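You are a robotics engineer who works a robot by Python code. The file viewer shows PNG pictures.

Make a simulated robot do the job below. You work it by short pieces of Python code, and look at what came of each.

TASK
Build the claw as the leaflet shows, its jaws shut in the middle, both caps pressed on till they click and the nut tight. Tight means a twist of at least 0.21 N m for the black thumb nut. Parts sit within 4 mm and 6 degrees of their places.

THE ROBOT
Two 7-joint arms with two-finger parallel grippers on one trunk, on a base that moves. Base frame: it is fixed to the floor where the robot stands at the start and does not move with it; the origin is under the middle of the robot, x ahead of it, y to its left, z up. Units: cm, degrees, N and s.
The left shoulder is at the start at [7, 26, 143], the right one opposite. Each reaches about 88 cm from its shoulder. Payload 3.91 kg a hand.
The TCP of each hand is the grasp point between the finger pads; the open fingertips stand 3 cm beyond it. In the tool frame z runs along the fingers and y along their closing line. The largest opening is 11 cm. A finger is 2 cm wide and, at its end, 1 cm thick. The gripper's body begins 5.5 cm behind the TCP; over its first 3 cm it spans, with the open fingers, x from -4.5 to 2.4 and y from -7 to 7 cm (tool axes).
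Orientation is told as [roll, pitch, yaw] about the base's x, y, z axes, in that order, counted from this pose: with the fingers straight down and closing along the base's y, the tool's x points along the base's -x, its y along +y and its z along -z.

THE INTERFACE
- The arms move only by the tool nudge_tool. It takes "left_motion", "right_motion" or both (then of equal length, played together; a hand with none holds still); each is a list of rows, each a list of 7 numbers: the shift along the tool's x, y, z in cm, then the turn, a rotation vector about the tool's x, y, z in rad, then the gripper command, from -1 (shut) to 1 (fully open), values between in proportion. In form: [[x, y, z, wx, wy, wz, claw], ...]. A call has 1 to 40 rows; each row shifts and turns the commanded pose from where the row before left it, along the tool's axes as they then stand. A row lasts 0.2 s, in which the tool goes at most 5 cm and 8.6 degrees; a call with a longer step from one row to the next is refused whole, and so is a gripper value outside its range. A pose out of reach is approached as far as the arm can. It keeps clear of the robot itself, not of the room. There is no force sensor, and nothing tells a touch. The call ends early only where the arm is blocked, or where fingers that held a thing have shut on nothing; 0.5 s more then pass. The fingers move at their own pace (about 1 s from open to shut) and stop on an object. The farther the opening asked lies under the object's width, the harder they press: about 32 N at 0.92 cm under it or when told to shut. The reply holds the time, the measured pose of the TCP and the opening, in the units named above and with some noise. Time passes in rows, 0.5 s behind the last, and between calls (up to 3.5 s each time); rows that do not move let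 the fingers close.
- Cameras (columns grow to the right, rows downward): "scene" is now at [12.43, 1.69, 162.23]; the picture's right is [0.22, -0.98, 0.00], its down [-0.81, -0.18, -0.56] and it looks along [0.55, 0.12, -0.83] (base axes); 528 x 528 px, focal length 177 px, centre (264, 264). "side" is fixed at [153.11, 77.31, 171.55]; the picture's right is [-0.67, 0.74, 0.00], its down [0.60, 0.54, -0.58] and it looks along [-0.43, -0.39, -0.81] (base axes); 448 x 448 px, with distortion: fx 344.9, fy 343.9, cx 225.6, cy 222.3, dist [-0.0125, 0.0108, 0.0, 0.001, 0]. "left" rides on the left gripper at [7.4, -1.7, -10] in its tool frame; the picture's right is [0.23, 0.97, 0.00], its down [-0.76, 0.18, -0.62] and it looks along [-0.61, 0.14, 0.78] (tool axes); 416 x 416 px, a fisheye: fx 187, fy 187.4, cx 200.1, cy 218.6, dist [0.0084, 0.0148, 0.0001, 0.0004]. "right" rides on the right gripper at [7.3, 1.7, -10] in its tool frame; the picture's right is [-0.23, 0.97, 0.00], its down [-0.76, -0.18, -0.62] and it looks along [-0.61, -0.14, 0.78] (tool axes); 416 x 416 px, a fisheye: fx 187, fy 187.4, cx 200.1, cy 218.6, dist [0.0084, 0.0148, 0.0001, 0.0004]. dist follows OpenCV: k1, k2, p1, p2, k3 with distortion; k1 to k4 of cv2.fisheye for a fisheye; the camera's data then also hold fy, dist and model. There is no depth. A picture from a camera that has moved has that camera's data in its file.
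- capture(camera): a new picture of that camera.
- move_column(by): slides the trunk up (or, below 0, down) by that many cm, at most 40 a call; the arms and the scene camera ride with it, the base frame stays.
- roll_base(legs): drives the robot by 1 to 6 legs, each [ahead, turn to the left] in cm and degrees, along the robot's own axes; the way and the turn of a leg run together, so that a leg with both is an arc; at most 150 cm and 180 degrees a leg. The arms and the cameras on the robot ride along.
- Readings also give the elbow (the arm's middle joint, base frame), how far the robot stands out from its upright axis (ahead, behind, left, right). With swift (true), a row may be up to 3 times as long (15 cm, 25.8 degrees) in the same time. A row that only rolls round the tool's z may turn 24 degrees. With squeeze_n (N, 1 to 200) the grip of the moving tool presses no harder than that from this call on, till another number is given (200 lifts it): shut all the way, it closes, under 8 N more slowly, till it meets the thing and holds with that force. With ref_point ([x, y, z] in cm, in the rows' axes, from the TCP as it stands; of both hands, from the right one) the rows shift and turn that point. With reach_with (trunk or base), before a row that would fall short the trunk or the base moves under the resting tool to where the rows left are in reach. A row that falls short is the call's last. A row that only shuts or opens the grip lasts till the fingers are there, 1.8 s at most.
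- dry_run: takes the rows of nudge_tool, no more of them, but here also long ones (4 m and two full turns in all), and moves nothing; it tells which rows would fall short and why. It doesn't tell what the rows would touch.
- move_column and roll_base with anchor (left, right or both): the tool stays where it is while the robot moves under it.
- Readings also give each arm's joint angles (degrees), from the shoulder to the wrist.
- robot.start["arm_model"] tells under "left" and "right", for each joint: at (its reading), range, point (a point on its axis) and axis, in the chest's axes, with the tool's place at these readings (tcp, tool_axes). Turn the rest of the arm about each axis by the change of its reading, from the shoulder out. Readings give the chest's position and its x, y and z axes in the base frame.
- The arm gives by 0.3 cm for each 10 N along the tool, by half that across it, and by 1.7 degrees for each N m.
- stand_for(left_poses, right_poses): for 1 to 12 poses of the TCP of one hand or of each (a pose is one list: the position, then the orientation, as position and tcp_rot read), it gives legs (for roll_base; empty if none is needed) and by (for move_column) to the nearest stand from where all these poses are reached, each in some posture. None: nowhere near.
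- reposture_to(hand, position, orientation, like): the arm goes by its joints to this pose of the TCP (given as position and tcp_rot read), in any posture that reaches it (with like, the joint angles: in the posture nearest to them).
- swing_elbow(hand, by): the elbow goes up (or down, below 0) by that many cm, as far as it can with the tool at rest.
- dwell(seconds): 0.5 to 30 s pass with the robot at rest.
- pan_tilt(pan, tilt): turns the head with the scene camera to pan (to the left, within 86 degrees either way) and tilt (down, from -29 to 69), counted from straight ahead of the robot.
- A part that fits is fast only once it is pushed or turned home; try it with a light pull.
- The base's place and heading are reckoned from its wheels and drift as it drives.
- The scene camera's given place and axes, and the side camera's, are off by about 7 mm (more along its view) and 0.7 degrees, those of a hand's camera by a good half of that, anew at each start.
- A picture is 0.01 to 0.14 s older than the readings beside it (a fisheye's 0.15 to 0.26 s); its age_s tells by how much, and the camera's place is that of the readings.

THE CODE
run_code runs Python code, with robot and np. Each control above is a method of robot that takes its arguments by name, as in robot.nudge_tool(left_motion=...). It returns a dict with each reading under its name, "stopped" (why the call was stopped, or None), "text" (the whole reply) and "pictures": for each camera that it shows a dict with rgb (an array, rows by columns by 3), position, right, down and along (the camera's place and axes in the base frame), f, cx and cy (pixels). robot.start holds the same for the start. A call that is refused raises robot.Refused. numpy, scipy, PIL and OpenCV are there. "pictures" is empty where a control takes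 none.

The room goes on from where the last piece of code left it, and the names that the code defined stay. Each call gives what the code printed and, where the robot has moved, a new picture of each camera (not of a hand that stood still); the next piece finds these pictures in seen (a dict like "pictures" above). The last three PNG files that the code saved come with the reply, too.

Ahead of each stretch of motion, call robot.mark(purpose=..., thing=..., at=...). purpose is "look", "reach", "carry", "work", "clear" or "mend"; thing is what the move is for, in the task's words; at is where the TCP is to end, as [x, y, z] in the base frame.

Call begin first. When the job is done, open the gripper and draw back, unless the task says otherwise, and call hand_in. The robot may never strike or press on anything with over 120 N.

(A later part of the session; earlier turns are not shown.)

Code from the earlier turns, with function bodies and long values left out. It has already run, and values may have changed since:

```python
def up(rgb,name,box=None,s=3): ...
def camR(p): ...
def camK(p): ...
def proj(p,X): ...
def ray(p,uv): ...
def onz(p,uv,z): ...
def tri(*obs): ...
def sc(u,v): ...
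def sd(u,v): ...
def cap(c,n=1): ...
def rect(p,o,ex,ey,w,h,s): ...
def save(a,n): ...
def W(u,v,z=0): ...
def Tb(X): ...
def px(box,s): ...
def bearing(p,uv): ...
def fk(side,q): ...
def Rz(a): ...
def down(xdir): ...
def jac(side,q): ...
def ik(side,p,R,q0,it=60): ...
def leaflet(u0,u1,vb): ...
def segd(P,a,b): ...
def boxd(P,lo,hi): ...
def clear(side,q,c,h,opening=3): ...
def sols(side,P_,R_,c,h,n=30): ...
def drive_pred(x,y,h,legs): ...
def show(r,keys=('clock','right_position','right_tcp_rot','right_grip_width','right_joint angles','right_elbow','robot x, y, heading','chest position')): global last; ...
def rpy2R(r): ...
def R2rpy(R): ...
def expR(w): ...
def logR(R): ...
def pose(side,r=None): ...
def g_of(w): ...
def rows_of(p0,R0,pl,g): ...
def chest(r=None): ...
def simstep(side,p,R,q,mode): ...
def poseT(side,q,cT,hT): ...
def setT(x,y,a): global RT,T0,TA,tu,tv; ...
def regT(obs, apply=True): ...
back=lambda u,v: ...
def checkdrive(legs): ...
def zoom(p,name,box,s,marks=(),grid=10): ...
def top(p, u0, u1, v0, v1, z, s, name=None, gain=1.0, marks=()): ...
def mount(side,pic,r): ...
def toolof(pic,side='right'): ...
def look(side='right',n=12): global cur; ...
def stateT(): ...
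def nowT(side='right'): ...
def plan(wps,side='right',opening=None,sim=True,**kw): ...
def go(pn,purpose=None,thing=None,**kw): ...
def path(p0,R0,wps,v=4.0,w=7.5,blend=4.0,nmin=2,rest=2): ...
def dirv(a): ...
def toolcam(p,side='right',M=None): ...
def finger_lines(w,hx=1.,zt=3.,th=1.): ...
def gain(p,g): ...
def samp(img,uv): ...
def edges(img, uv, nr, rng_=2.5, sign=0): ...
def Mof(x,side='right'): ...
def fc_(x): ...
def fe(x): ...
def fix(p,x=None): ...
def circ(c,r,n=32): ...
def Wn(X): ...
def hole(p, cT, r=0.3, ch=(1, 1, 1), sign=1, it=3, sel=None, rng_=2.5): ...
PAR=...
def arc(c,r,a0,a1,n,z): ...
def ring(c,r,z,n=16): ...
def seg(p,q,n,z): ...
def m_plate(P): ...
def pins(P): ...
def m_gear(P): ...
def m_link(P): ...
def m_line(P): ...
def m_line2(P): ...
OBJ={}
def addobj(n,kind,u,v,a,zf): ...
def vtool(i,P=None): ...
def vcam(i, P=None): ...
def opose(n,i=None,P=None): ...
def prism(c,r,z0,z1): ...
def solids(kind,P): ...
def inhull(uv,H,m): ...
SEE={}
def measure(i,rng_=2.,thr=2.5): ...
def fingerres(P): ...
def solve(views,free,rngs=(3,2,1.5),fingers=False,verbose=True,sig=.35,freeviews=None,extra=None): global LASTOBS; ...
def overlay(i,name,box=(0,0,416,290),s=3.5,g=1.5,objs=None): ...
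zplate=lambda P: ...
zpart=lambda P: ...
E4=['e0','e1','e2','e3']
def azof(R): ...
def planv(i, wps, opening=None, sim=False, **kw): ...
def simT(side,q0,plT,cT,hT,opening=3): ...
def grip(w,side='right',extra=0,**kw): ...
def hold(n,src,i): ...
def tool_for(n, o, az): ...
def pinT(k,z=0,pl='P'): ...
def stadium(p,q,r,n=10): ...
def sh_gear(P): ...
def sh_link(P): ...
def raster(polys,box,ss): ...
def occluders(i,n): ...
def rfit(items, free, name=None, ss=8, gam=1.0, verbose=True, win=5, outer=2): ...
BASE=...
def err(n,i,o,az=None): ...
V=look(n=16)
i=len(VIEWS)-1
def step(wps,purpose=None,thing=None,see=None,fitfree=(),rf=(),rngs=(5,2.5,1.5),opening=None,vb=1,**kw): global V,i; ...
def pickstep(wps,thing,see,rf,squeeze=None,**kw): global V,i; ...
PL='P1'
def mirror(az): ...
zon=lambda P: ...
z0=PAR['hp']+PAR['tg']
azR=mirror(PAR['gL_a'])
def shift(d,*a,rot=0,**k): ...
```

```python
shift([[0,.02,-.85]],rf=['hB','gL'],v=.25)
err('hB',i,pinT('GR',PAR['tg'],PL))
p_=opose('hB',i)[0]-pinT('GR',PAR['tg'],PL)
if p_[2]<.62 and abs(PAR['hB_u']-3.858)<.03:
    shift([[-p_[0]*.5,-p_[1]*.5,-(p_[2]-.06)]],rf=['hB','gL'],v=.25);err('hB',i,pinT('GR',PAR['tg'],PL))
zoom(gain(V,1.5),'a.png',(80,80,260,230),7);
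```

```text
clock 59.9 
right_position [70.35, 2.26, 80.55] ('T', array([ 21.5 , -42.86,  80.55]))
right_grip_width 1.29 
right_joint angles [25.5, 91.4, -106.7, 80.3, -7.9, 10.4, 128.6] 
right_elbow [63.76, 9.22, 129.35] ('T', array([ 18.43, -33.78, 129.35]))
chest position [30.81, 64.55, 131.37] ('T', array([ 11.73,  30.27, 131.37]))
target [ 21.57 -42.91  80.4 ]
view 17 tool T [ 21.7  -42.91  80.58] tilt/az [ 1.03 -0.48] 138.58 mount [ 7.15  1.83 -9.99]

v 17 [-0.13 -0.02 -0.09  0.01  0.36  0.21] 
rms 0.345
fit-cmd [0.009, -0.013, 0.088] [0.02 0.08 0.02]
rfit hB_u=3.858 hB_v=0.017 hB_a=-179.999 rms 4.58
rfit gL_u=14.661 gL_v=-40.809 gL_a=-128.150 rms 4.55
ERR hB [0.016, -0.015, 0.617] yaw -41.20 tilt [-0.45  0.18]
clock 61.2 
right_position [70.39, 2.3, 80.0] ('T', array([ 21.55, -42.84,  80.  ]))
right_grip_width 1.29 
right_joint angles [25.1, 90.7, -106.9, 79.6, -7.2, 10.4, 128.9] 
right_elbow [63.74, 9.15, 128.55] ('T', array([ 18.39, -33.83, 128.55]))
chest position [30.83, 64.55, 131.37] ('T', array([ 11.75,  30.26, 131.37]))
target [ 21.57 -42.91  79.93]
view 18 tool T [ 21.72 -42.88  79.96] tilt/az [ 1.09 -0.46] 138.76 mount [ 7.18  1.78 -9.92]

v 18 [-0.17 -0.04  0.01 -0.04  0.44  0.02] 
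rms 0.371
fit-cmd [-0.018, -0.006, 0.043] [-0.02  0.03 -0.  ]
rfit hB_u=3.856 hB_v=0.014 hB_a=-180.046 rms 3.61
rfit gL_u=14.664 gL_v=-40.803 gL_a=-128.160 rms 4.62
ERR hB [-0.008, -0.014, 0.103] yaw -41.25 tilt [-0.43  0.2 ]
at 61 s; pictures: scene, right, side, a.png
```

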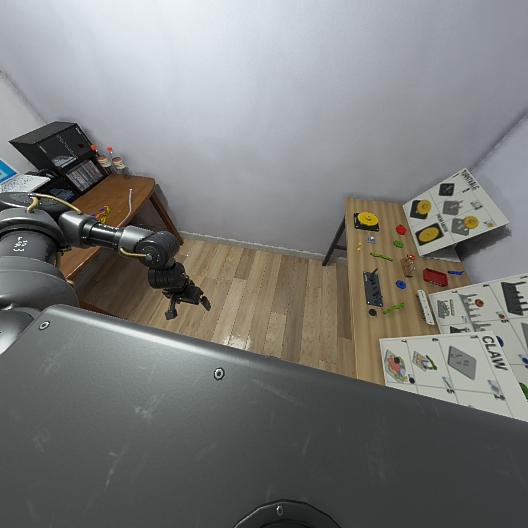

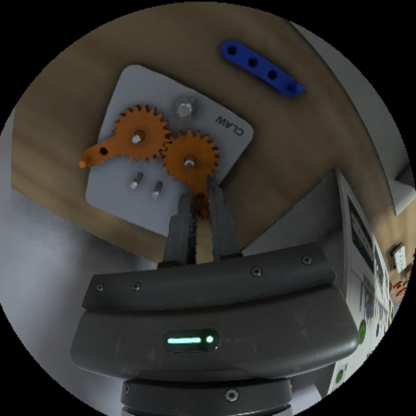

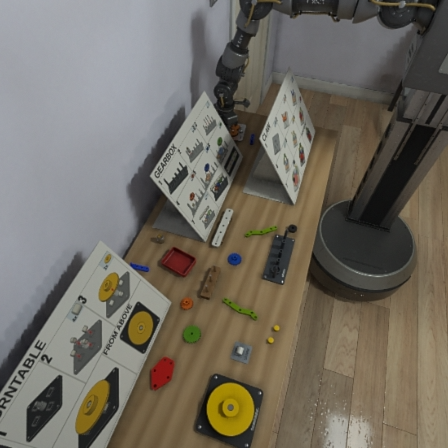

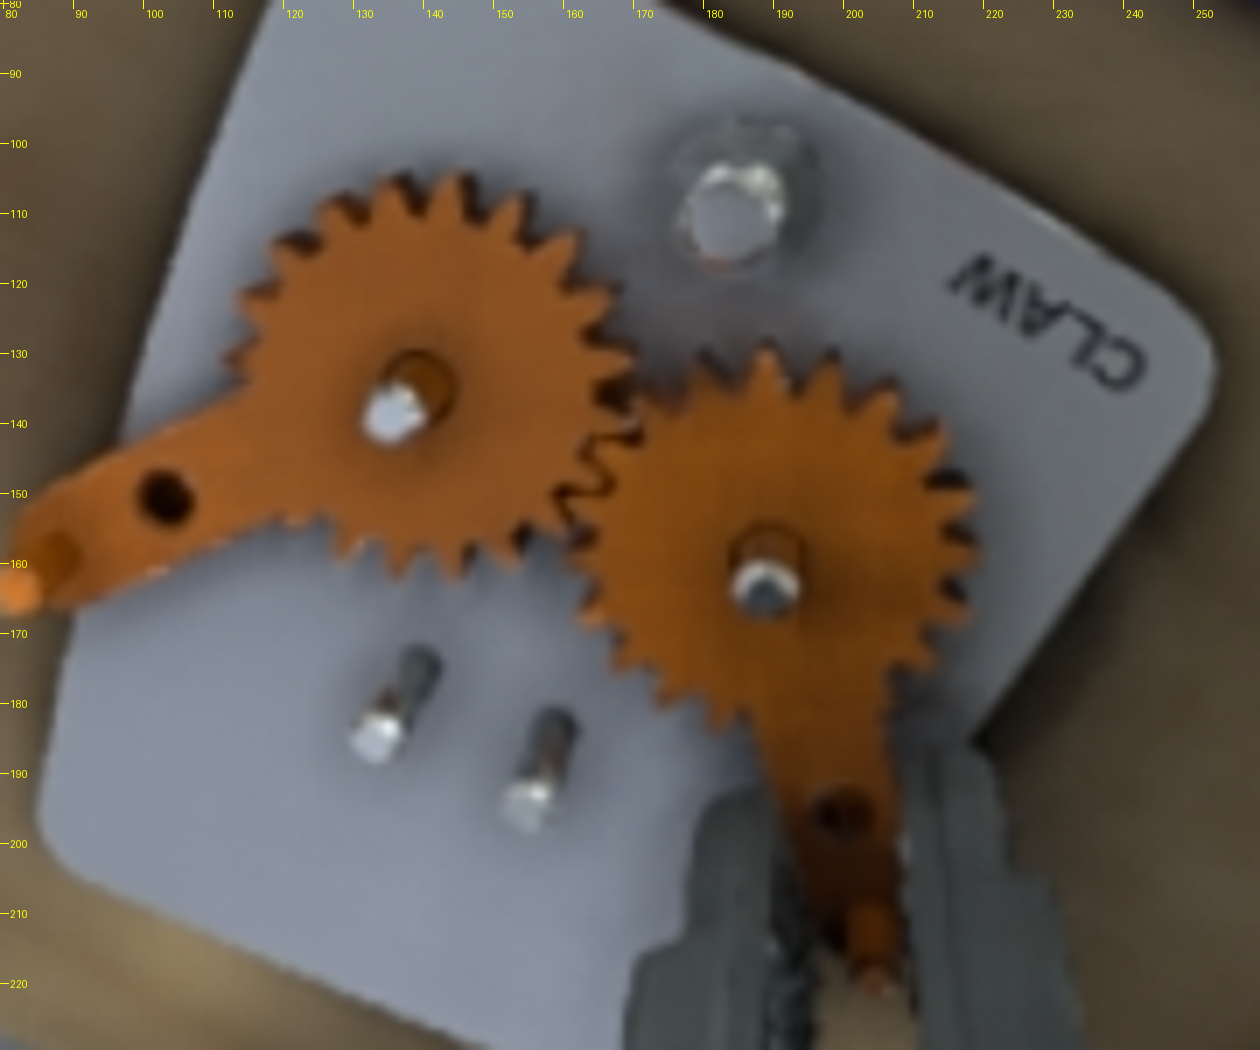

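```python
o,_=opose('l1');azl=PAR['l1_a']+180;tgl=o+3.7*dirv(PAR['l1_a']);tgl[2]=79.05
a0,R0_=vtool(i)
wps=[(a0+[0,0,3.2],R0_),([20.3,-36,83.5],172),(tgl+[0,0,3.2],azl)]
planv(i,wps+[(tgl,azl)],opening=2.6,v=2.5,blend=1.2,sim=True);
robot.mark(purpose='clear',thing='second orange gear',at=W(*(a0+[0,0,3.2])).round(1).tolist())
grip(2.6)
o=pinT('GR',0,PL);addobj('gR','gear',o[0],o[1],-41.25,zon)
```

```text
sim 13 [  22.   91. -106.  100.   -6.   -9.   81.] el [ 18. -34. 129.] {'claw': 2.7, 'gear': 2.6, 'turn': 66.3, 'wall': 8.5} lim 40 
clock 62.1 
right_position [70.42, 2.31, 79.99] ('T', array([ 21.58, -42.84,  79.99]))
right_grip_width 2.59
at 62 s; pictures: scene, right, side
```

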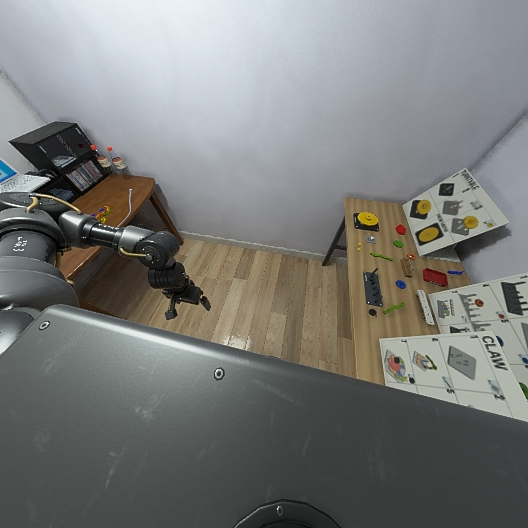

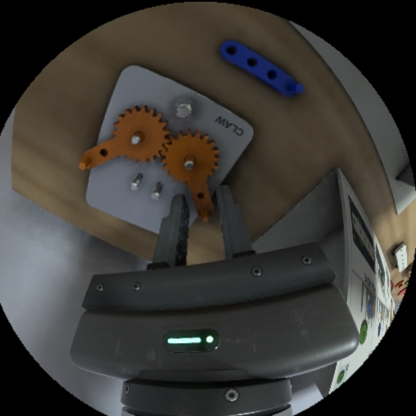

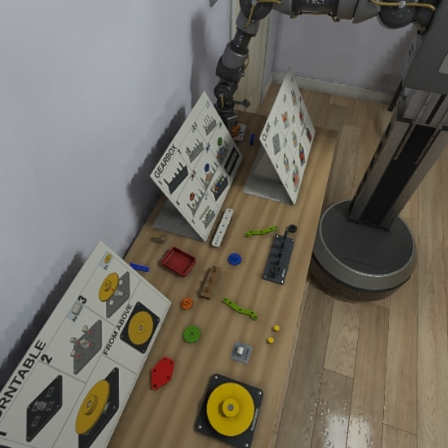

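```python
addobj('l1b','link',PAR['l1_u'],PAR['l1_v'],PAR['l1_a'],zpart)
S_={'P1':None,'gL':[],'gR':[],'l1b':[],'st':None,'tb':None,'gs':None}
pickstep(wps+[(tgl,azl)],'first blue link',S_,['l1b','gL','gR'],v=2.,blend=1.)
hold('hl','l1b',i);overlay(i,'a.png',(0,0,416,290),3.5);
```

```text
clock 64.9 
right_position [64.34, 11.59, 79.16] ('T', array([ 19.95, -31.87,  79.16]))
right_grip_width 2.59 
right_joint angles [22.1, 92.2, -106.6, 101.4, -5.4, -9.3, 80.9] 
right_elbow [63.18, 9.11, 129.22] ('T', array([ 17.86, -33.63, 129.22]))
chest position [30.81, 64.53, 130.74] ('T', array([ 11.72,  30.25, 130.74]))
target [ 20.11 -31.81  79.05]
clock 65.7 
right_position [64.35, 11.6, 79.16] ('T', array([ 19.97, -31.86,  79.16]))
right_grip_width 1.3 
view 19 tool T [ 19.97 -31.78  79.01] tilt/az [0.27 0.01] -171.48 mount [ 7.34  1.8  -9.81]

v 19 [ 0.03 -0.12  0.05  0.28  0.4   0.08] 
rms 0.349
fit-cmd [-0.116, -0.087, 0.019] [ 0.29  0.13 -0.28]
rfit l1b_u=16.468 l1b_v=-32.438 l1b_a=7.603 rms 2.79
rfit gL_u=14.669 gL_v=-40.791 gL_a=-128.059 rms 5.31
rfit gR_u=18.680 gR_v=-40.399 gR_a=-41.216 rms 4.74
held [ 3.57  0.02 -2.51] 179.00103986575405 [ 0.31  0.09 -0.  ]
at 66 s; pictures: scene, right, side, a.png
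```

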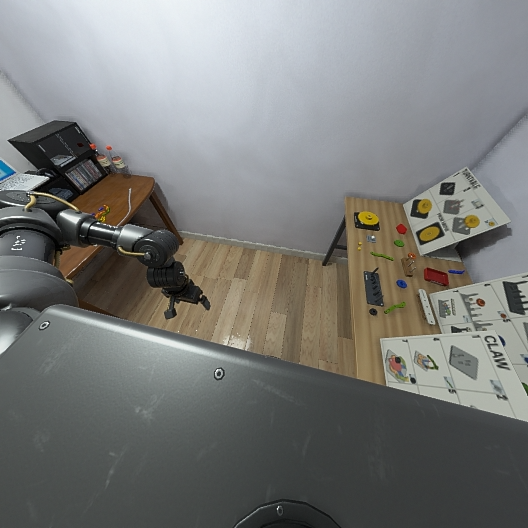

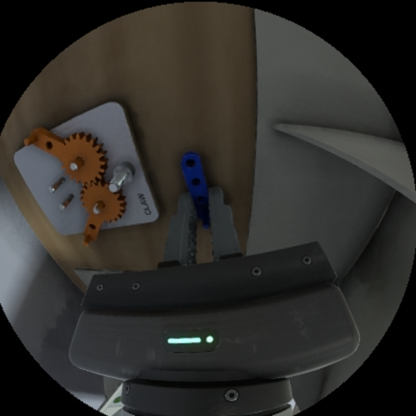

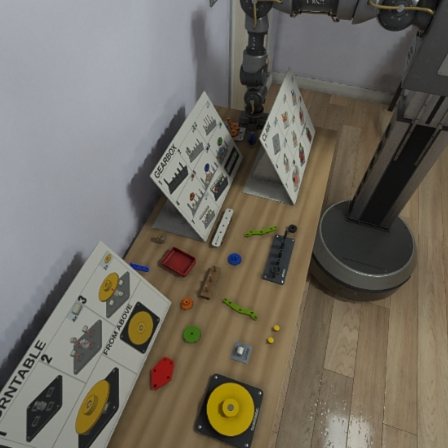

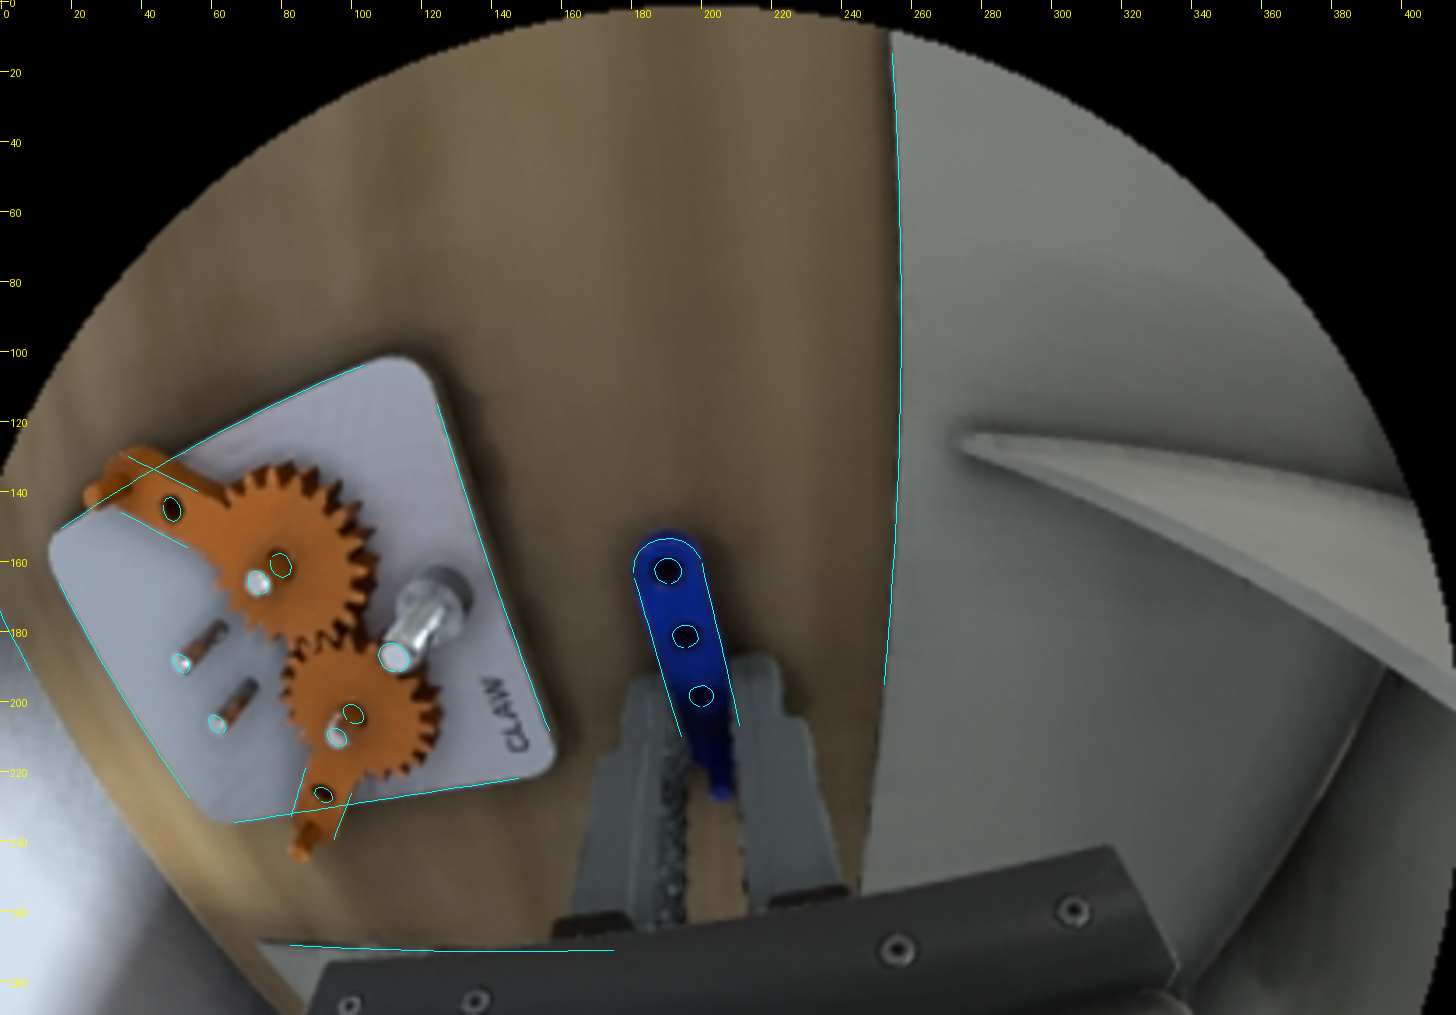

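```python
PAR['hl_a']=179.7;azR=PAR['gR_a'];a0,R0_=vtool(i)
t1=tool_for('hl',pinT('LR',z0+.45,PL),azR)
wps=[(a0+[0,-.2,3],R0_),([20.5,-39,83.7],165),(t1[0]+[0,0,1.3],t1[1]),t1]
pn=planv(i,wps,v=2.,blend=1.,sim=True);print(t1[0])
S_={'P1':None,'gL':['h2','s0','s1'],'gR':['h2','s0','s1'],'hl':[],'st':None,'tb':None,'gs':None}
step(wps,'carry','first blue link',see=S_,rf=['hl','gL','gR'],v=2.,blend=.8,vb=2,rngs=(6,3,1.5))
err('hl',i,pinT('LR',z0,PL));overlay(i,'a.png',(60,40,300,260),6);
```

```text
sim 13 [  27.   93. -107.   75.  -10.   18.  126.] el [ 17. -34. 129.] {'claw': 3.0, 'gear': 3.5, 'turn': 67.2, 'wall': 5.1} lim 39 
[ 20.58 -46.24  82.11]
clock 68.4 
right_position [70.96, -1.06, 82.1] ('T', array([ 20.66, -46.13,  82.1 ]))
right_grip_width 1.3 
right_joint angles [24.9, 92.9, -106.0, 75.1, -8.7, 17.6, 126.5] 
right_elbow [63.07, 8.93, 129.51] ('T', array([ 17.69, -33.75, 129.51]))
chest position [30.79, 64.53, 130.73] ('T', array([ 11.71,  30.26, 130.73]))
target [ 20.58 -46.24  82.11]
view 20 tool T [ 20.71 -45.99  82.18] tilt/az [0.73 0.16] 139.23 mount [  7.4    1.88 -10.03]

v 20 [ 0.01 -0.18 -0.06  0.18  0.4   0.05]  P1.e0:16,0.11/0.10 P1.e1:24,-0.02/0.21 P1.e2:23,0.07/0.13 P1.e3:18,-0.09/0.13 P1.GR:15,-0.71/0.22 P1.GL:16,-0.42/0.25 P1.LL:15,-0.35/0.45 P1.S:11,-0.28/0.53 gL.h2:16,-0.35/0.20 gL.s0:10,0.16/0.12 gL.s1:10,0.41/0.15 gR.h2:16,-0.47/0.39 gR.s0:10,-0.13/0.38 gR.s1:10,0.34/0.12 tb.l:30,0.01/0.42 gs.l:30,0.10/0.26
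rms 0.395
fit-cmd [0.133, 0.07, 0.009] [ 0.05 -0.2   0.2 ]
rfit hl_u=3.506 hl_v=0.015 hl_a=180.375 rms 3.88
rfit gL_u=14.663 gL_v=-40.792 gL_a=-128.155 rms 4.40
rfit gR_u=18.688 gR_v=-40.408 gR_a=-41.271 rms 4.05
ERR hl [0.183, 0.026, 0.452] yaw -40.34 tilt [-0.2  -0.05]
at 68 s; pictures: scene, right, side, a.png
```

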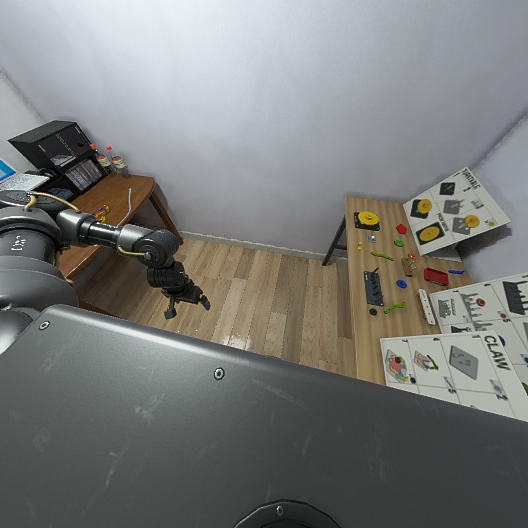

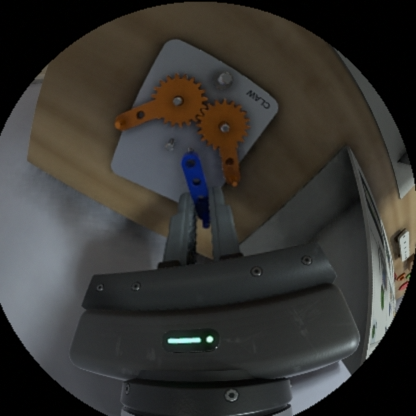

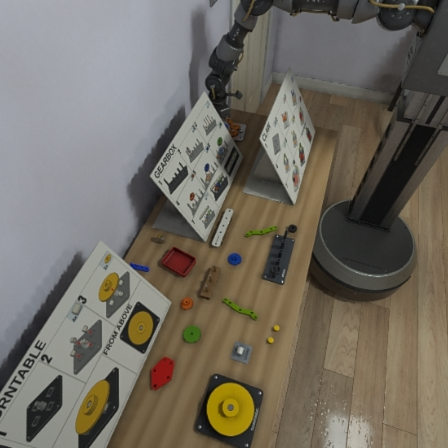

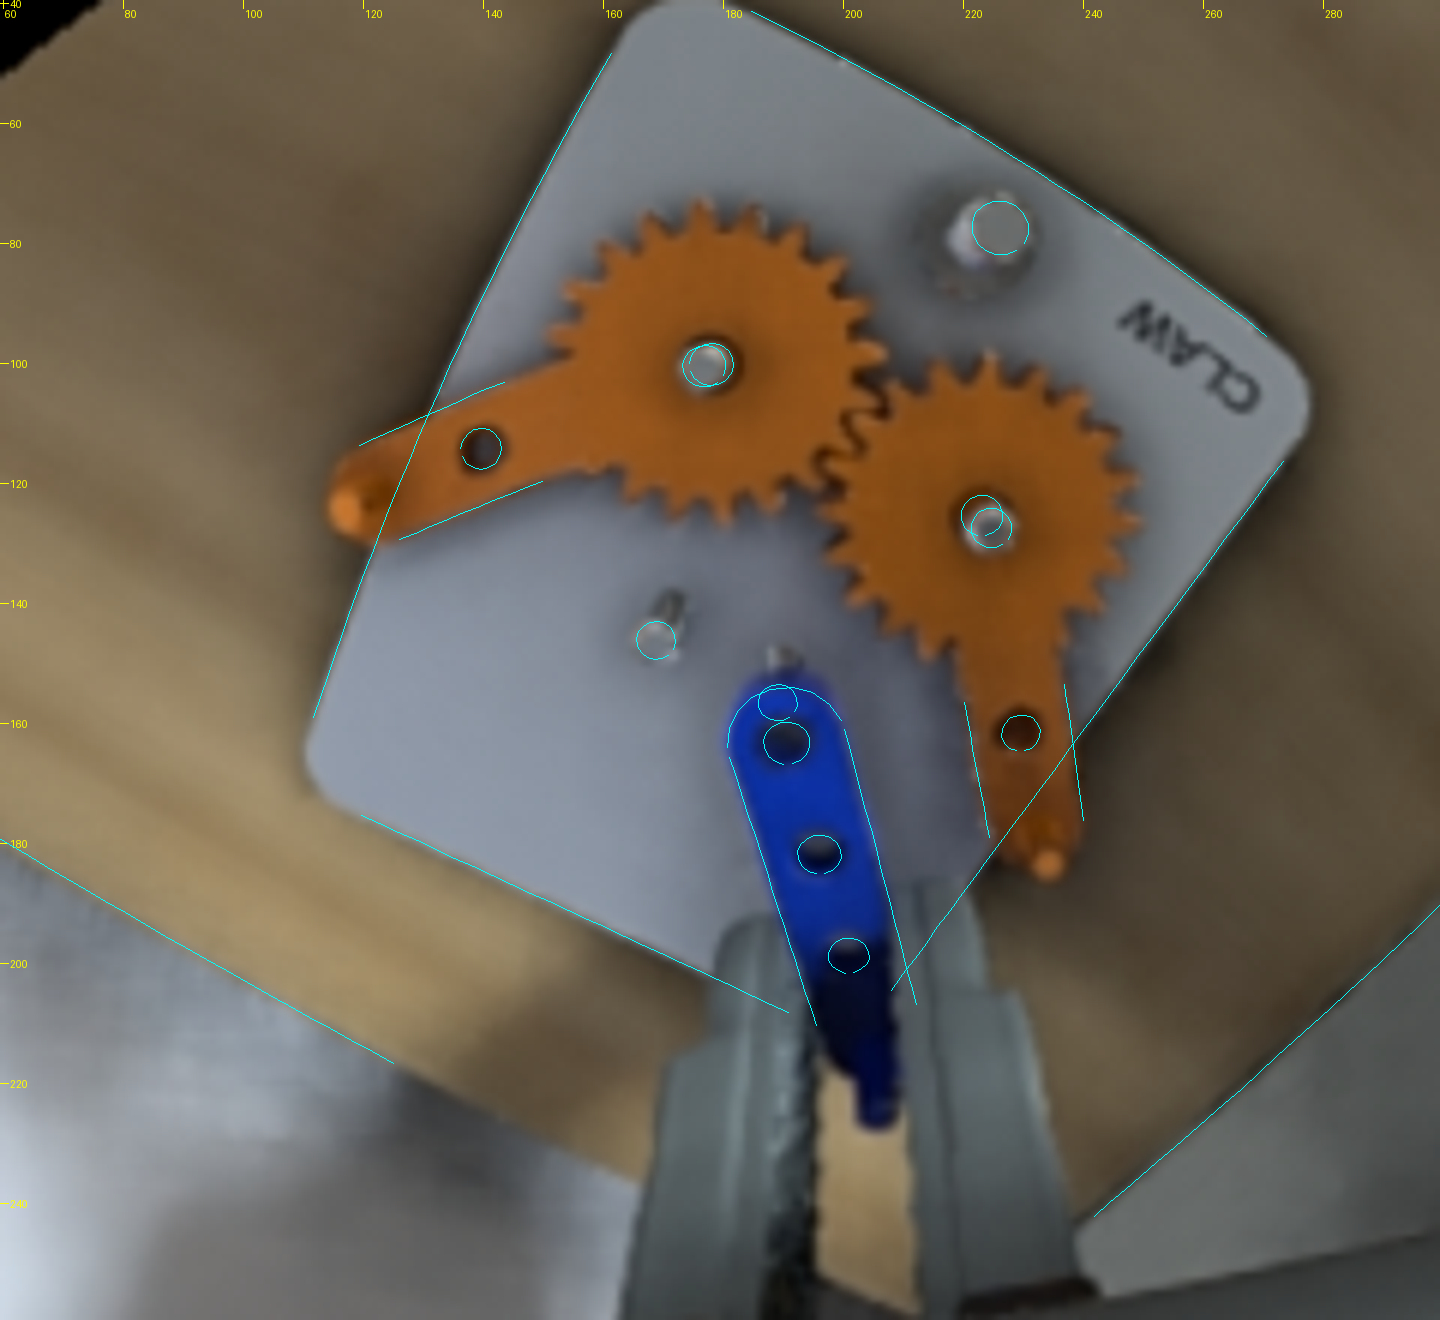

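```python
def efit(k,n,curves,free=None):
    sv=SEE[k];SEE[k]={n:curves};solve([k],free or [n],rngs=(2,1.5),freeviews=[],verbose=2);SEE[k]=sv
efit(19,'hl',['h0','h1','h2']);efit(20,'hl',['h0','h1','h2'])
sv=dict(PAR);rfit([(20,'hl')],['hl','tg','wl'],'a.png');PAR.update(sv)
sv=dict(PAR);rfit([(k,'gL') for k in(11,12,19,20)],['gL','dzg','tg'],outer=1);PAR.update(sv)
save(np.hstack([overlay(k,None,(170,135,220,210),12,g) for k,g in((19,2.5),(20,1.6))]),'b.png')
```

```text
hl_u=3.557(0.008) hl_v=0.024(0.015) hl_a=179.373(0.360)
v 19 [ 0.03 -0.12  0.05  0.28  0.4   0.08]  hl.h0:16,-0.52/0.13 hl.h1:16,-0.44/0.20 hl.h2:16,0.09/0.20
rms 0.326
hl_u=3.561(0.009) hl_v=0.026(0.016) hl_a=180.970(0.401)
v 20 [ 0.01 -0.18 -0.06  0.18  0.4   0.05]  hl.h0:16,-0.63/0.16 hl.h1:16,-0.29/0.11 hl.h2:10,0.01/0.18
rms 0.291
rfit hl_u=3.579 hl_v=0.039 hl_a=179.413 tg=0.731 wl=0.661 rms 3.89
rfit gL_u=14.664 gL_v=-40.770 gL_a=-128.193 dzg=0.163 tg=0.685 rms 4.93
at 68 s; pictures: a.png, b.png
```

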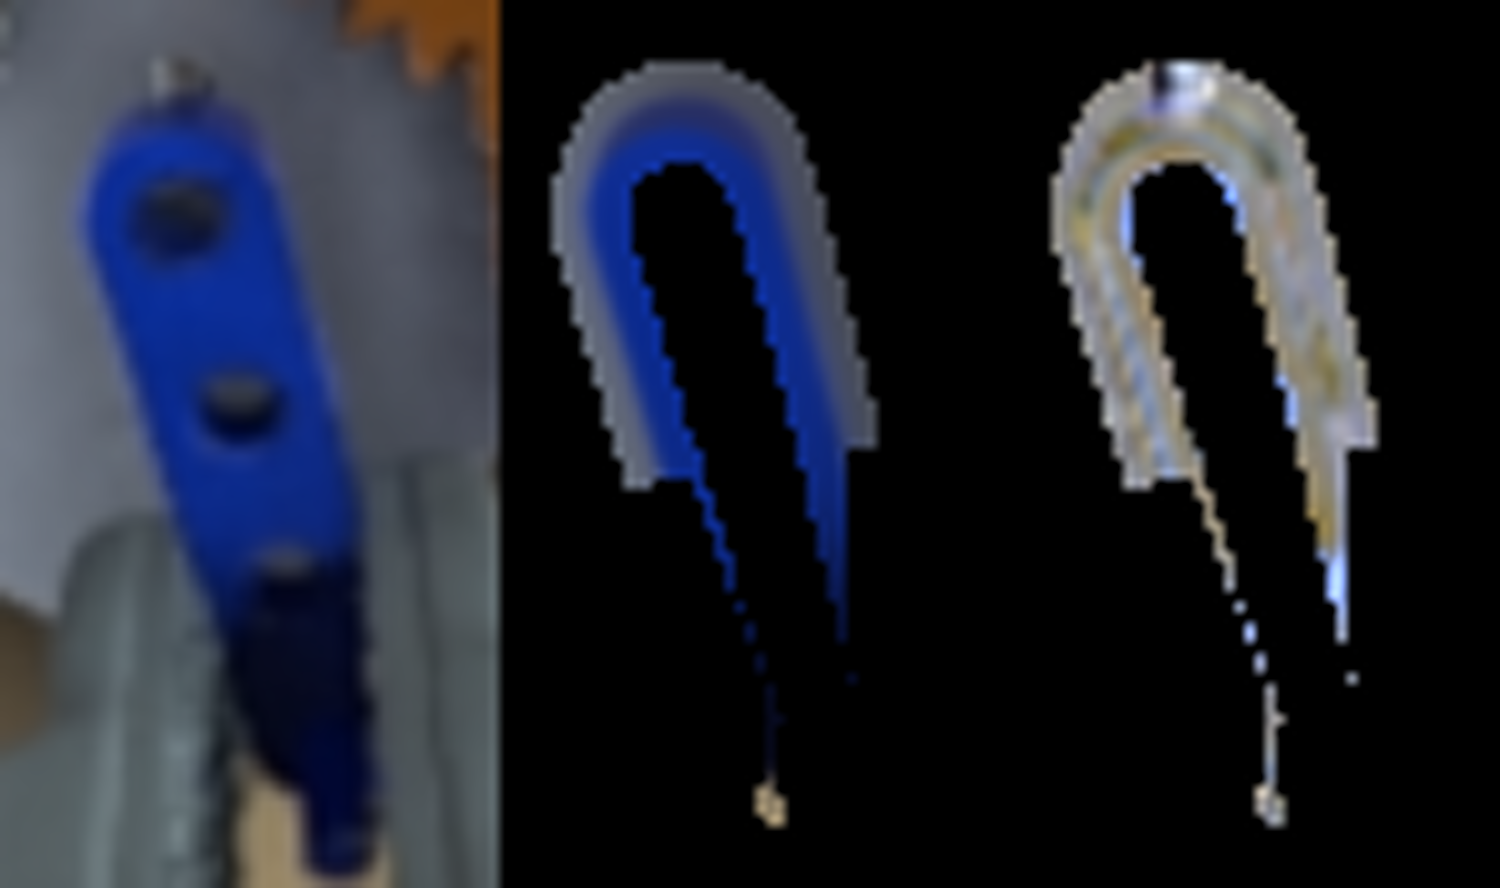

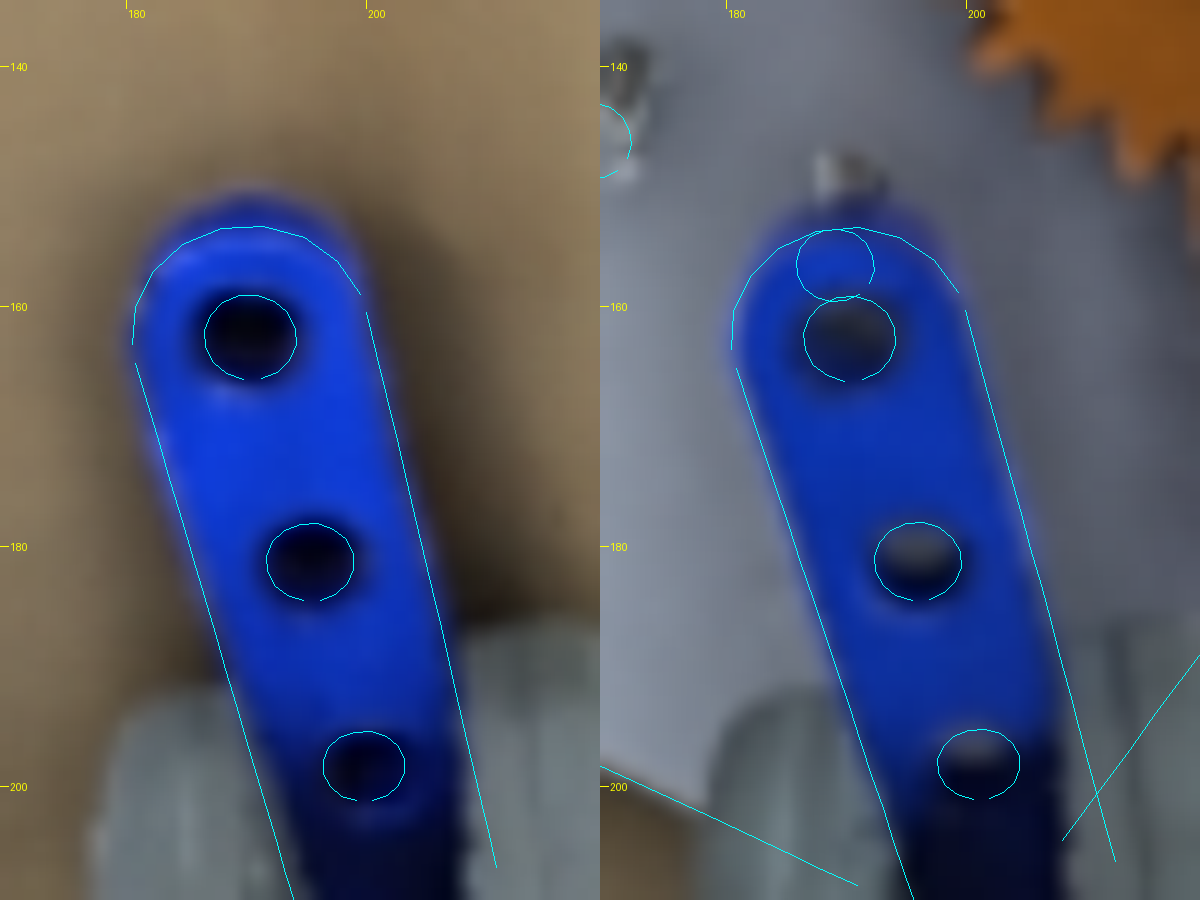

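```python
PAR['hl_u'],PAR['hl_v'],PAR['hl_a']=3.562,.027,180.
def dpos(n,tgt): return opose(n,i)[0]-tgt
d=dpos('hl',pinT('LR',z0,PL));print(d)
shift([-d[0],-d[1],-(d[2]-.2)],v=.2);err('hl',i,pinT('LR',z0,PL))
```

```text
[0.13 0.05 0.45]
clock 69.3 
right_position [70.89, -1.19, 81.85] ('T', array([ 20.54, -46.22,  81.85]))
right_grip_width 1.3 
right_joint angles [24.7, 92.6, -106.3, 74.6, -8.1, 17.7, 126.7] 
right_elbow [63.01, 8.8, 129.21] ('T', array([ 17.58, -33.84, 129.21]))
chest position [30.8, 64.53, 130.73] ('T', array([ 11.72,  30.26, 130.73]))
target [ 20.58 -46.22  81.87]
view 21 tool T [ 20.71 -46.14  81.83] tilt/az [0.76 0.24] 139.32 mount [ 7.26  1.9  -9.94]

v 21 [-0.11 -0.12  0.02  0.1   0.48 -0.05] 
rms 0.367
fit-cmd [0.021, -0.036, -0.011] [-0.01  0.05 -0.02]
ERR hl [0.019, -0.036, 0.191] yaw -40.73 tilt [-0.15 -0.05]
at 69 s; pictures: scene, side
```

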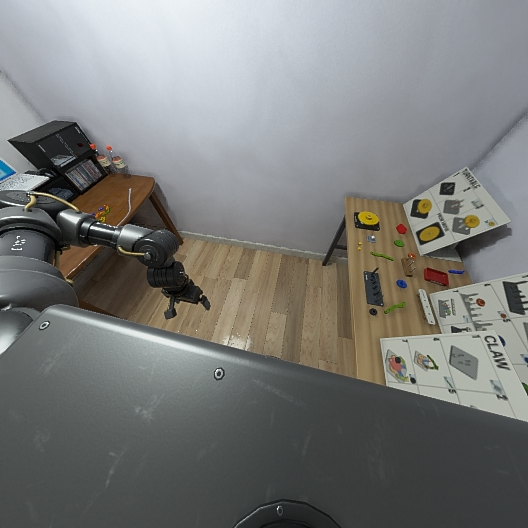

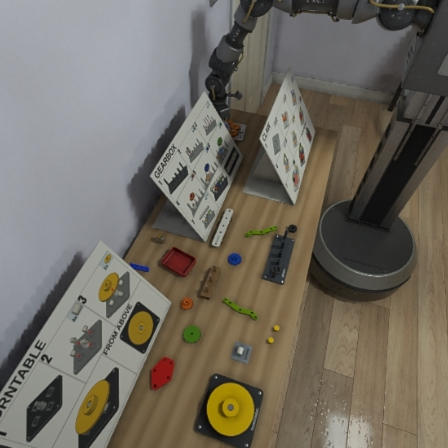

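```python
def inhand_shift(n,curves):
    sv=dict(PAR);s_=SEE[i];SEE[i]={n:curves};solve([i],[n+'_u',n+'_v'],rngs=(2.5,1.5),freeviews=[],verbose=0);SEE[i]=s_
    d=np.array([PAR[n+'_u']-sv[n+'_u'],PAR[n+'_v']-sv[n+'_v']]);PAR.update(sv);print('in-hand shift',d.round(3).tolist());return np.linalg.norm(d)
inhand_shift('hl',['h1','e'])
d=dpos('hl',pinT('LR',z0,PL))
shift([[-d[0],-d[1],-.08],[-d[0],-d[1],-.65]],v=.17,blend=.01);err('hl',i,pinT('LR',z0,PL))
d=dpos('hl',pinT('LR',z0,PL))
if inhand_shift('hl',['h1','e'])<.05 and d[2]<-.36:
    step([tool_for('hl',pinT('LR',PAR['tg']+.08,PL),azR)],v=.35);err('hl',i,pinT('LR',PAR['tg'],PL));inhand_shift('hl',['h1','e'])
zoom(gain(V,1.5),'a.png',(80,60,280,240),6);
```

```text
in-hand shift [-0.016, -0.014]
clock 71.0 
right_position [70.84, -1.18, 81.6] ('T', array([ 20.5 , -46.19,  81.6 ]))
right_grip_width 1.29 
right_joint angles [24.4, 91.9, -106.6, 73.8, -7.6, 18.1, 127.1] 
right_elbow [62.99, 8.95, 128.98] ('T', array([ 17.62, -33.7 , 128.98]))
chest position [30.84, 64.61, 130.82] ('T', array([ 11.79,  30.31, 130.82]))
target [ 20.58 -46.22  81.21]
view 22 tool T [ 20.44 -46.04  81.6 ] tilt/az [0.54 0.3 ] 139.1 mount [ 7.46  1.82 -9.97]

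v 22 [ 0.1  -0.18 -0.07  0.12  0.46  0.13] 
rms 0.36
fit-cmd [-0.042, 0.006, 0.325] [ 0.08  0.2  -0.04]
ERR hl [-0.05, 0.011, -0.121] yaw -40.77 tilt [ 0.06 -0.13]
in-hand shift [-0.012, -0.014]
at 71 s; pictures: scene, right, side, a.png
```

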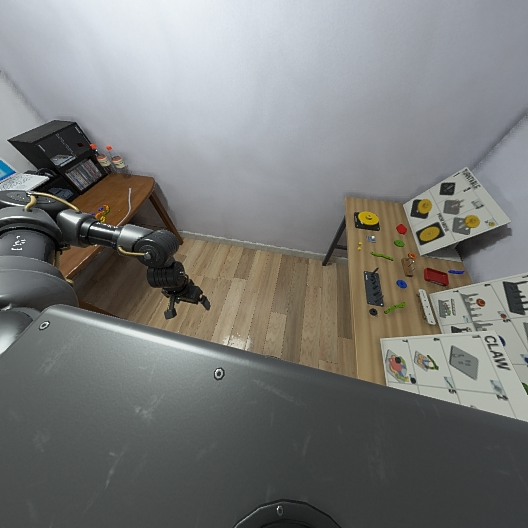

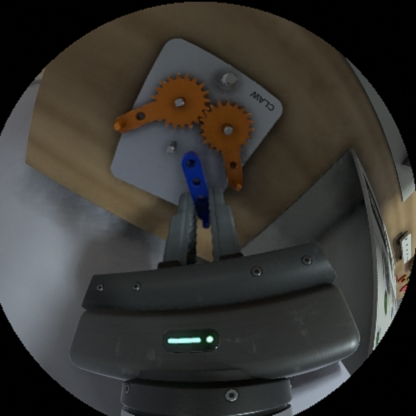

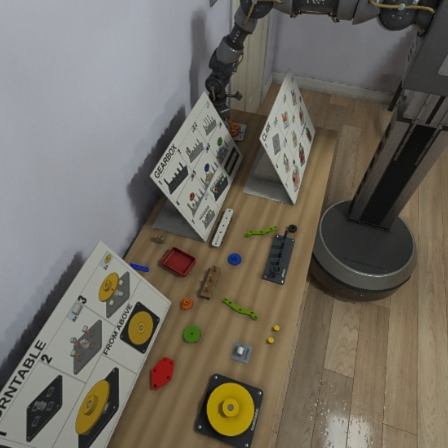

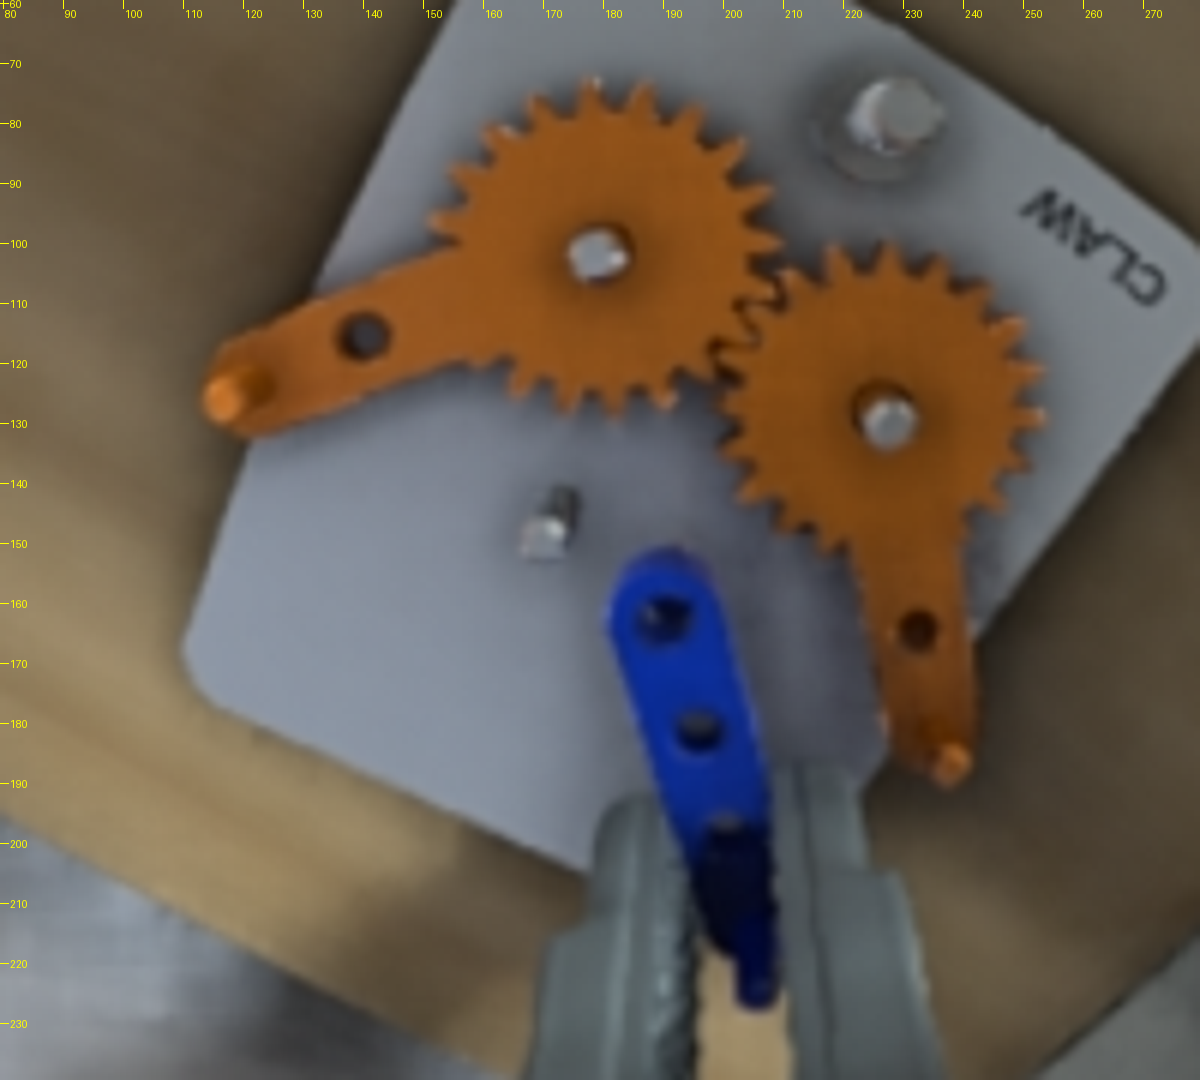

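```python
shift([[.01,0,.18],[.06,-.01,.18]],'mend','first blue link',v=.1,blend=.01);err('hl',i,pinT('LR',z0,PL));inhand_shift('hl',['h1','e'])
save(np.hstack([overlay(k,None,(160,130,220,210),8,1.6) for k in(i-2,i-1,i)]),'a.png')
```

```text
clock 72.3 
right_position [70.86, -1.2, 81.59] ('T', array([ 20.51, -46.21,  81.59]))
right_grip_width 1.29 
right_joint angles [24.4, 91.9, -106.5, 73.9, -7.6, 18.0, 127.1] 
right_elbow [63.05, 8.99, 128.99] ('T', array([ 17.69, -33.69, 128.99]))
chest position [30.86, 64.56, 130.82] ('T', array([ 11.78,  30.26, 130.82]))
target [ 20.6  -46.23  81.71]
view 23 tool T [ 20.46 -46.06  81.58] tilt/az [0.6  0.25] 139.13 mount [ 7.47  1.83 -9.95]

v 23 [ 0.08 -0.18 -0.06  0.06  0.39  0.1 ] 
rms 0.352
fit-cmd [-0.056, -0.012, -0.192] [-0.11 -0.13  0.  ]
ERR hl [-0.04, -0.016, -0.143] yaw -40.77 tilt [-0.07 -0.02]
in-hand shift [-0.013, -0.021]
at 72 s; pictures: scene, side, a.png
```

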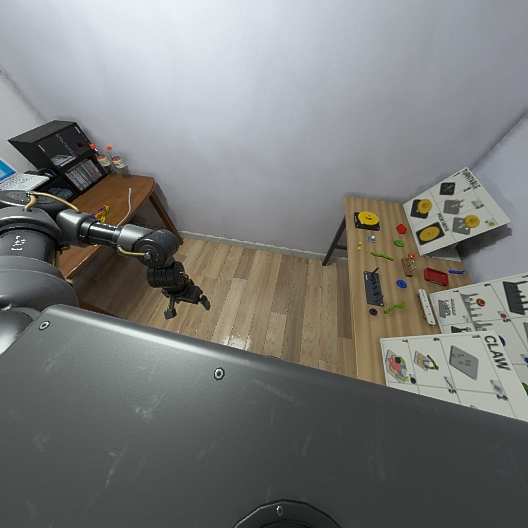

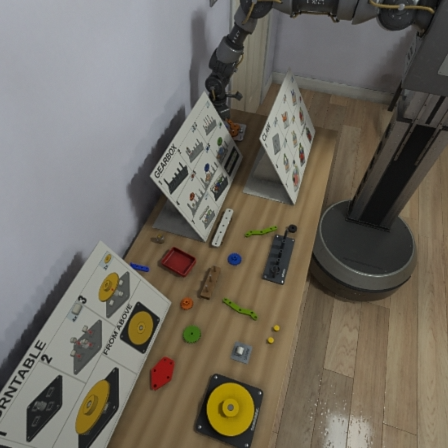

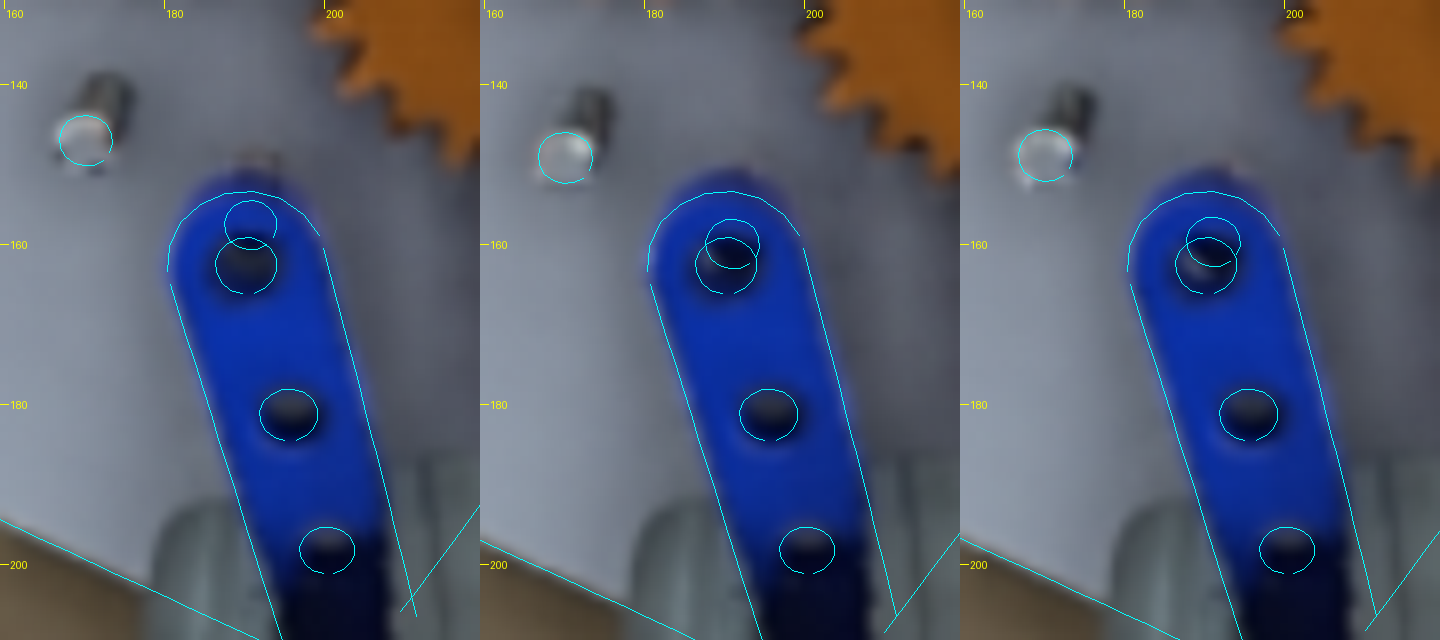

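```python
def pinview(k,key,pl='P1',s=14,half=15,g=1.6):
    c=vcam(k);o=pinT(key,0,pl);m=proj(c,o+[0,0,.9]);b=(int(m[0])-half,int(m[1])-half,int(m[0])+half,int(m[1])+half)
    d=o-c['position'];n=np.array([-d[1],d[0],0]);n=n/np.linalg.norm(n)*.25
    mk=[proj(c,arc(o,.25,0,360,25,o[2])[0]),proj(c,arc(o,.25,0,360,25,o[2]+PAR['hp'])[0])]+[proj(c,np.array([o+sg*n,o+sg*n+[0,0,PAR['hp']]])) for sg in(-1,1)]
    return zoom(gain(c,g),None,b,s,mk,0)
save(np.vstack([np.hstack([pinview(k,key,pl,8) for k,pl in[(6,'P'),(7,'P'),(10,'P1'),(12,'P1'),(18,'P1'),(19,'P1')]]) for key in('LR','LL','GR')]),'a.png')
for k in(21,22,23):
    sv=dict(PAR);s_=SEE[k];SEE[k]={'P1':E4,'gL':[],'gR':[],'hl':[],'tb':None,'gs':None};solve([k],['P1'],rngs=(1.5,),verbose=0)
    print(k,[round(PAR['P1_'+x]-sv['P1_'+x],3) for x in 'uva']);err('hl',k,pinT('LR',z0,PL));rfit([(k,'gR')],['gR'],outer=1,verbose=0);err('gR',k,pinT('GR',.85,PL));SEE[k]=s_;PAR.update(sv)
```

```text
21 [-0.072, -0.039, 0.083]
ERR hl [-0.016, -0.016, 0.189] yaw -40.71 tilt [-0.53  0.12]
ERR gR [-0.003, 0.005, -0.003] yaw -41.35 tilt [0. 0.]
22 [-0.094, -0.024, 0.1]
ERR hl [-0.092, 0.033, -0.114] yaw -40.77 tilt [-0.42  0.11]
ERR gR [-0.004, 0.006, -0.003] yaw -41.43 tilt [0. 0.]
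23 [-0.087, -0.013, 0.133]
ERR hl [-0.075, 0.004, -0.141] yaw -40.72 tilt [-0.49  0.2 ]
ERR gR [-0.0, 0.011, -0.003] yaw -41.39 tilt [0. 0.]
at 72 s; pictures: a.png
```

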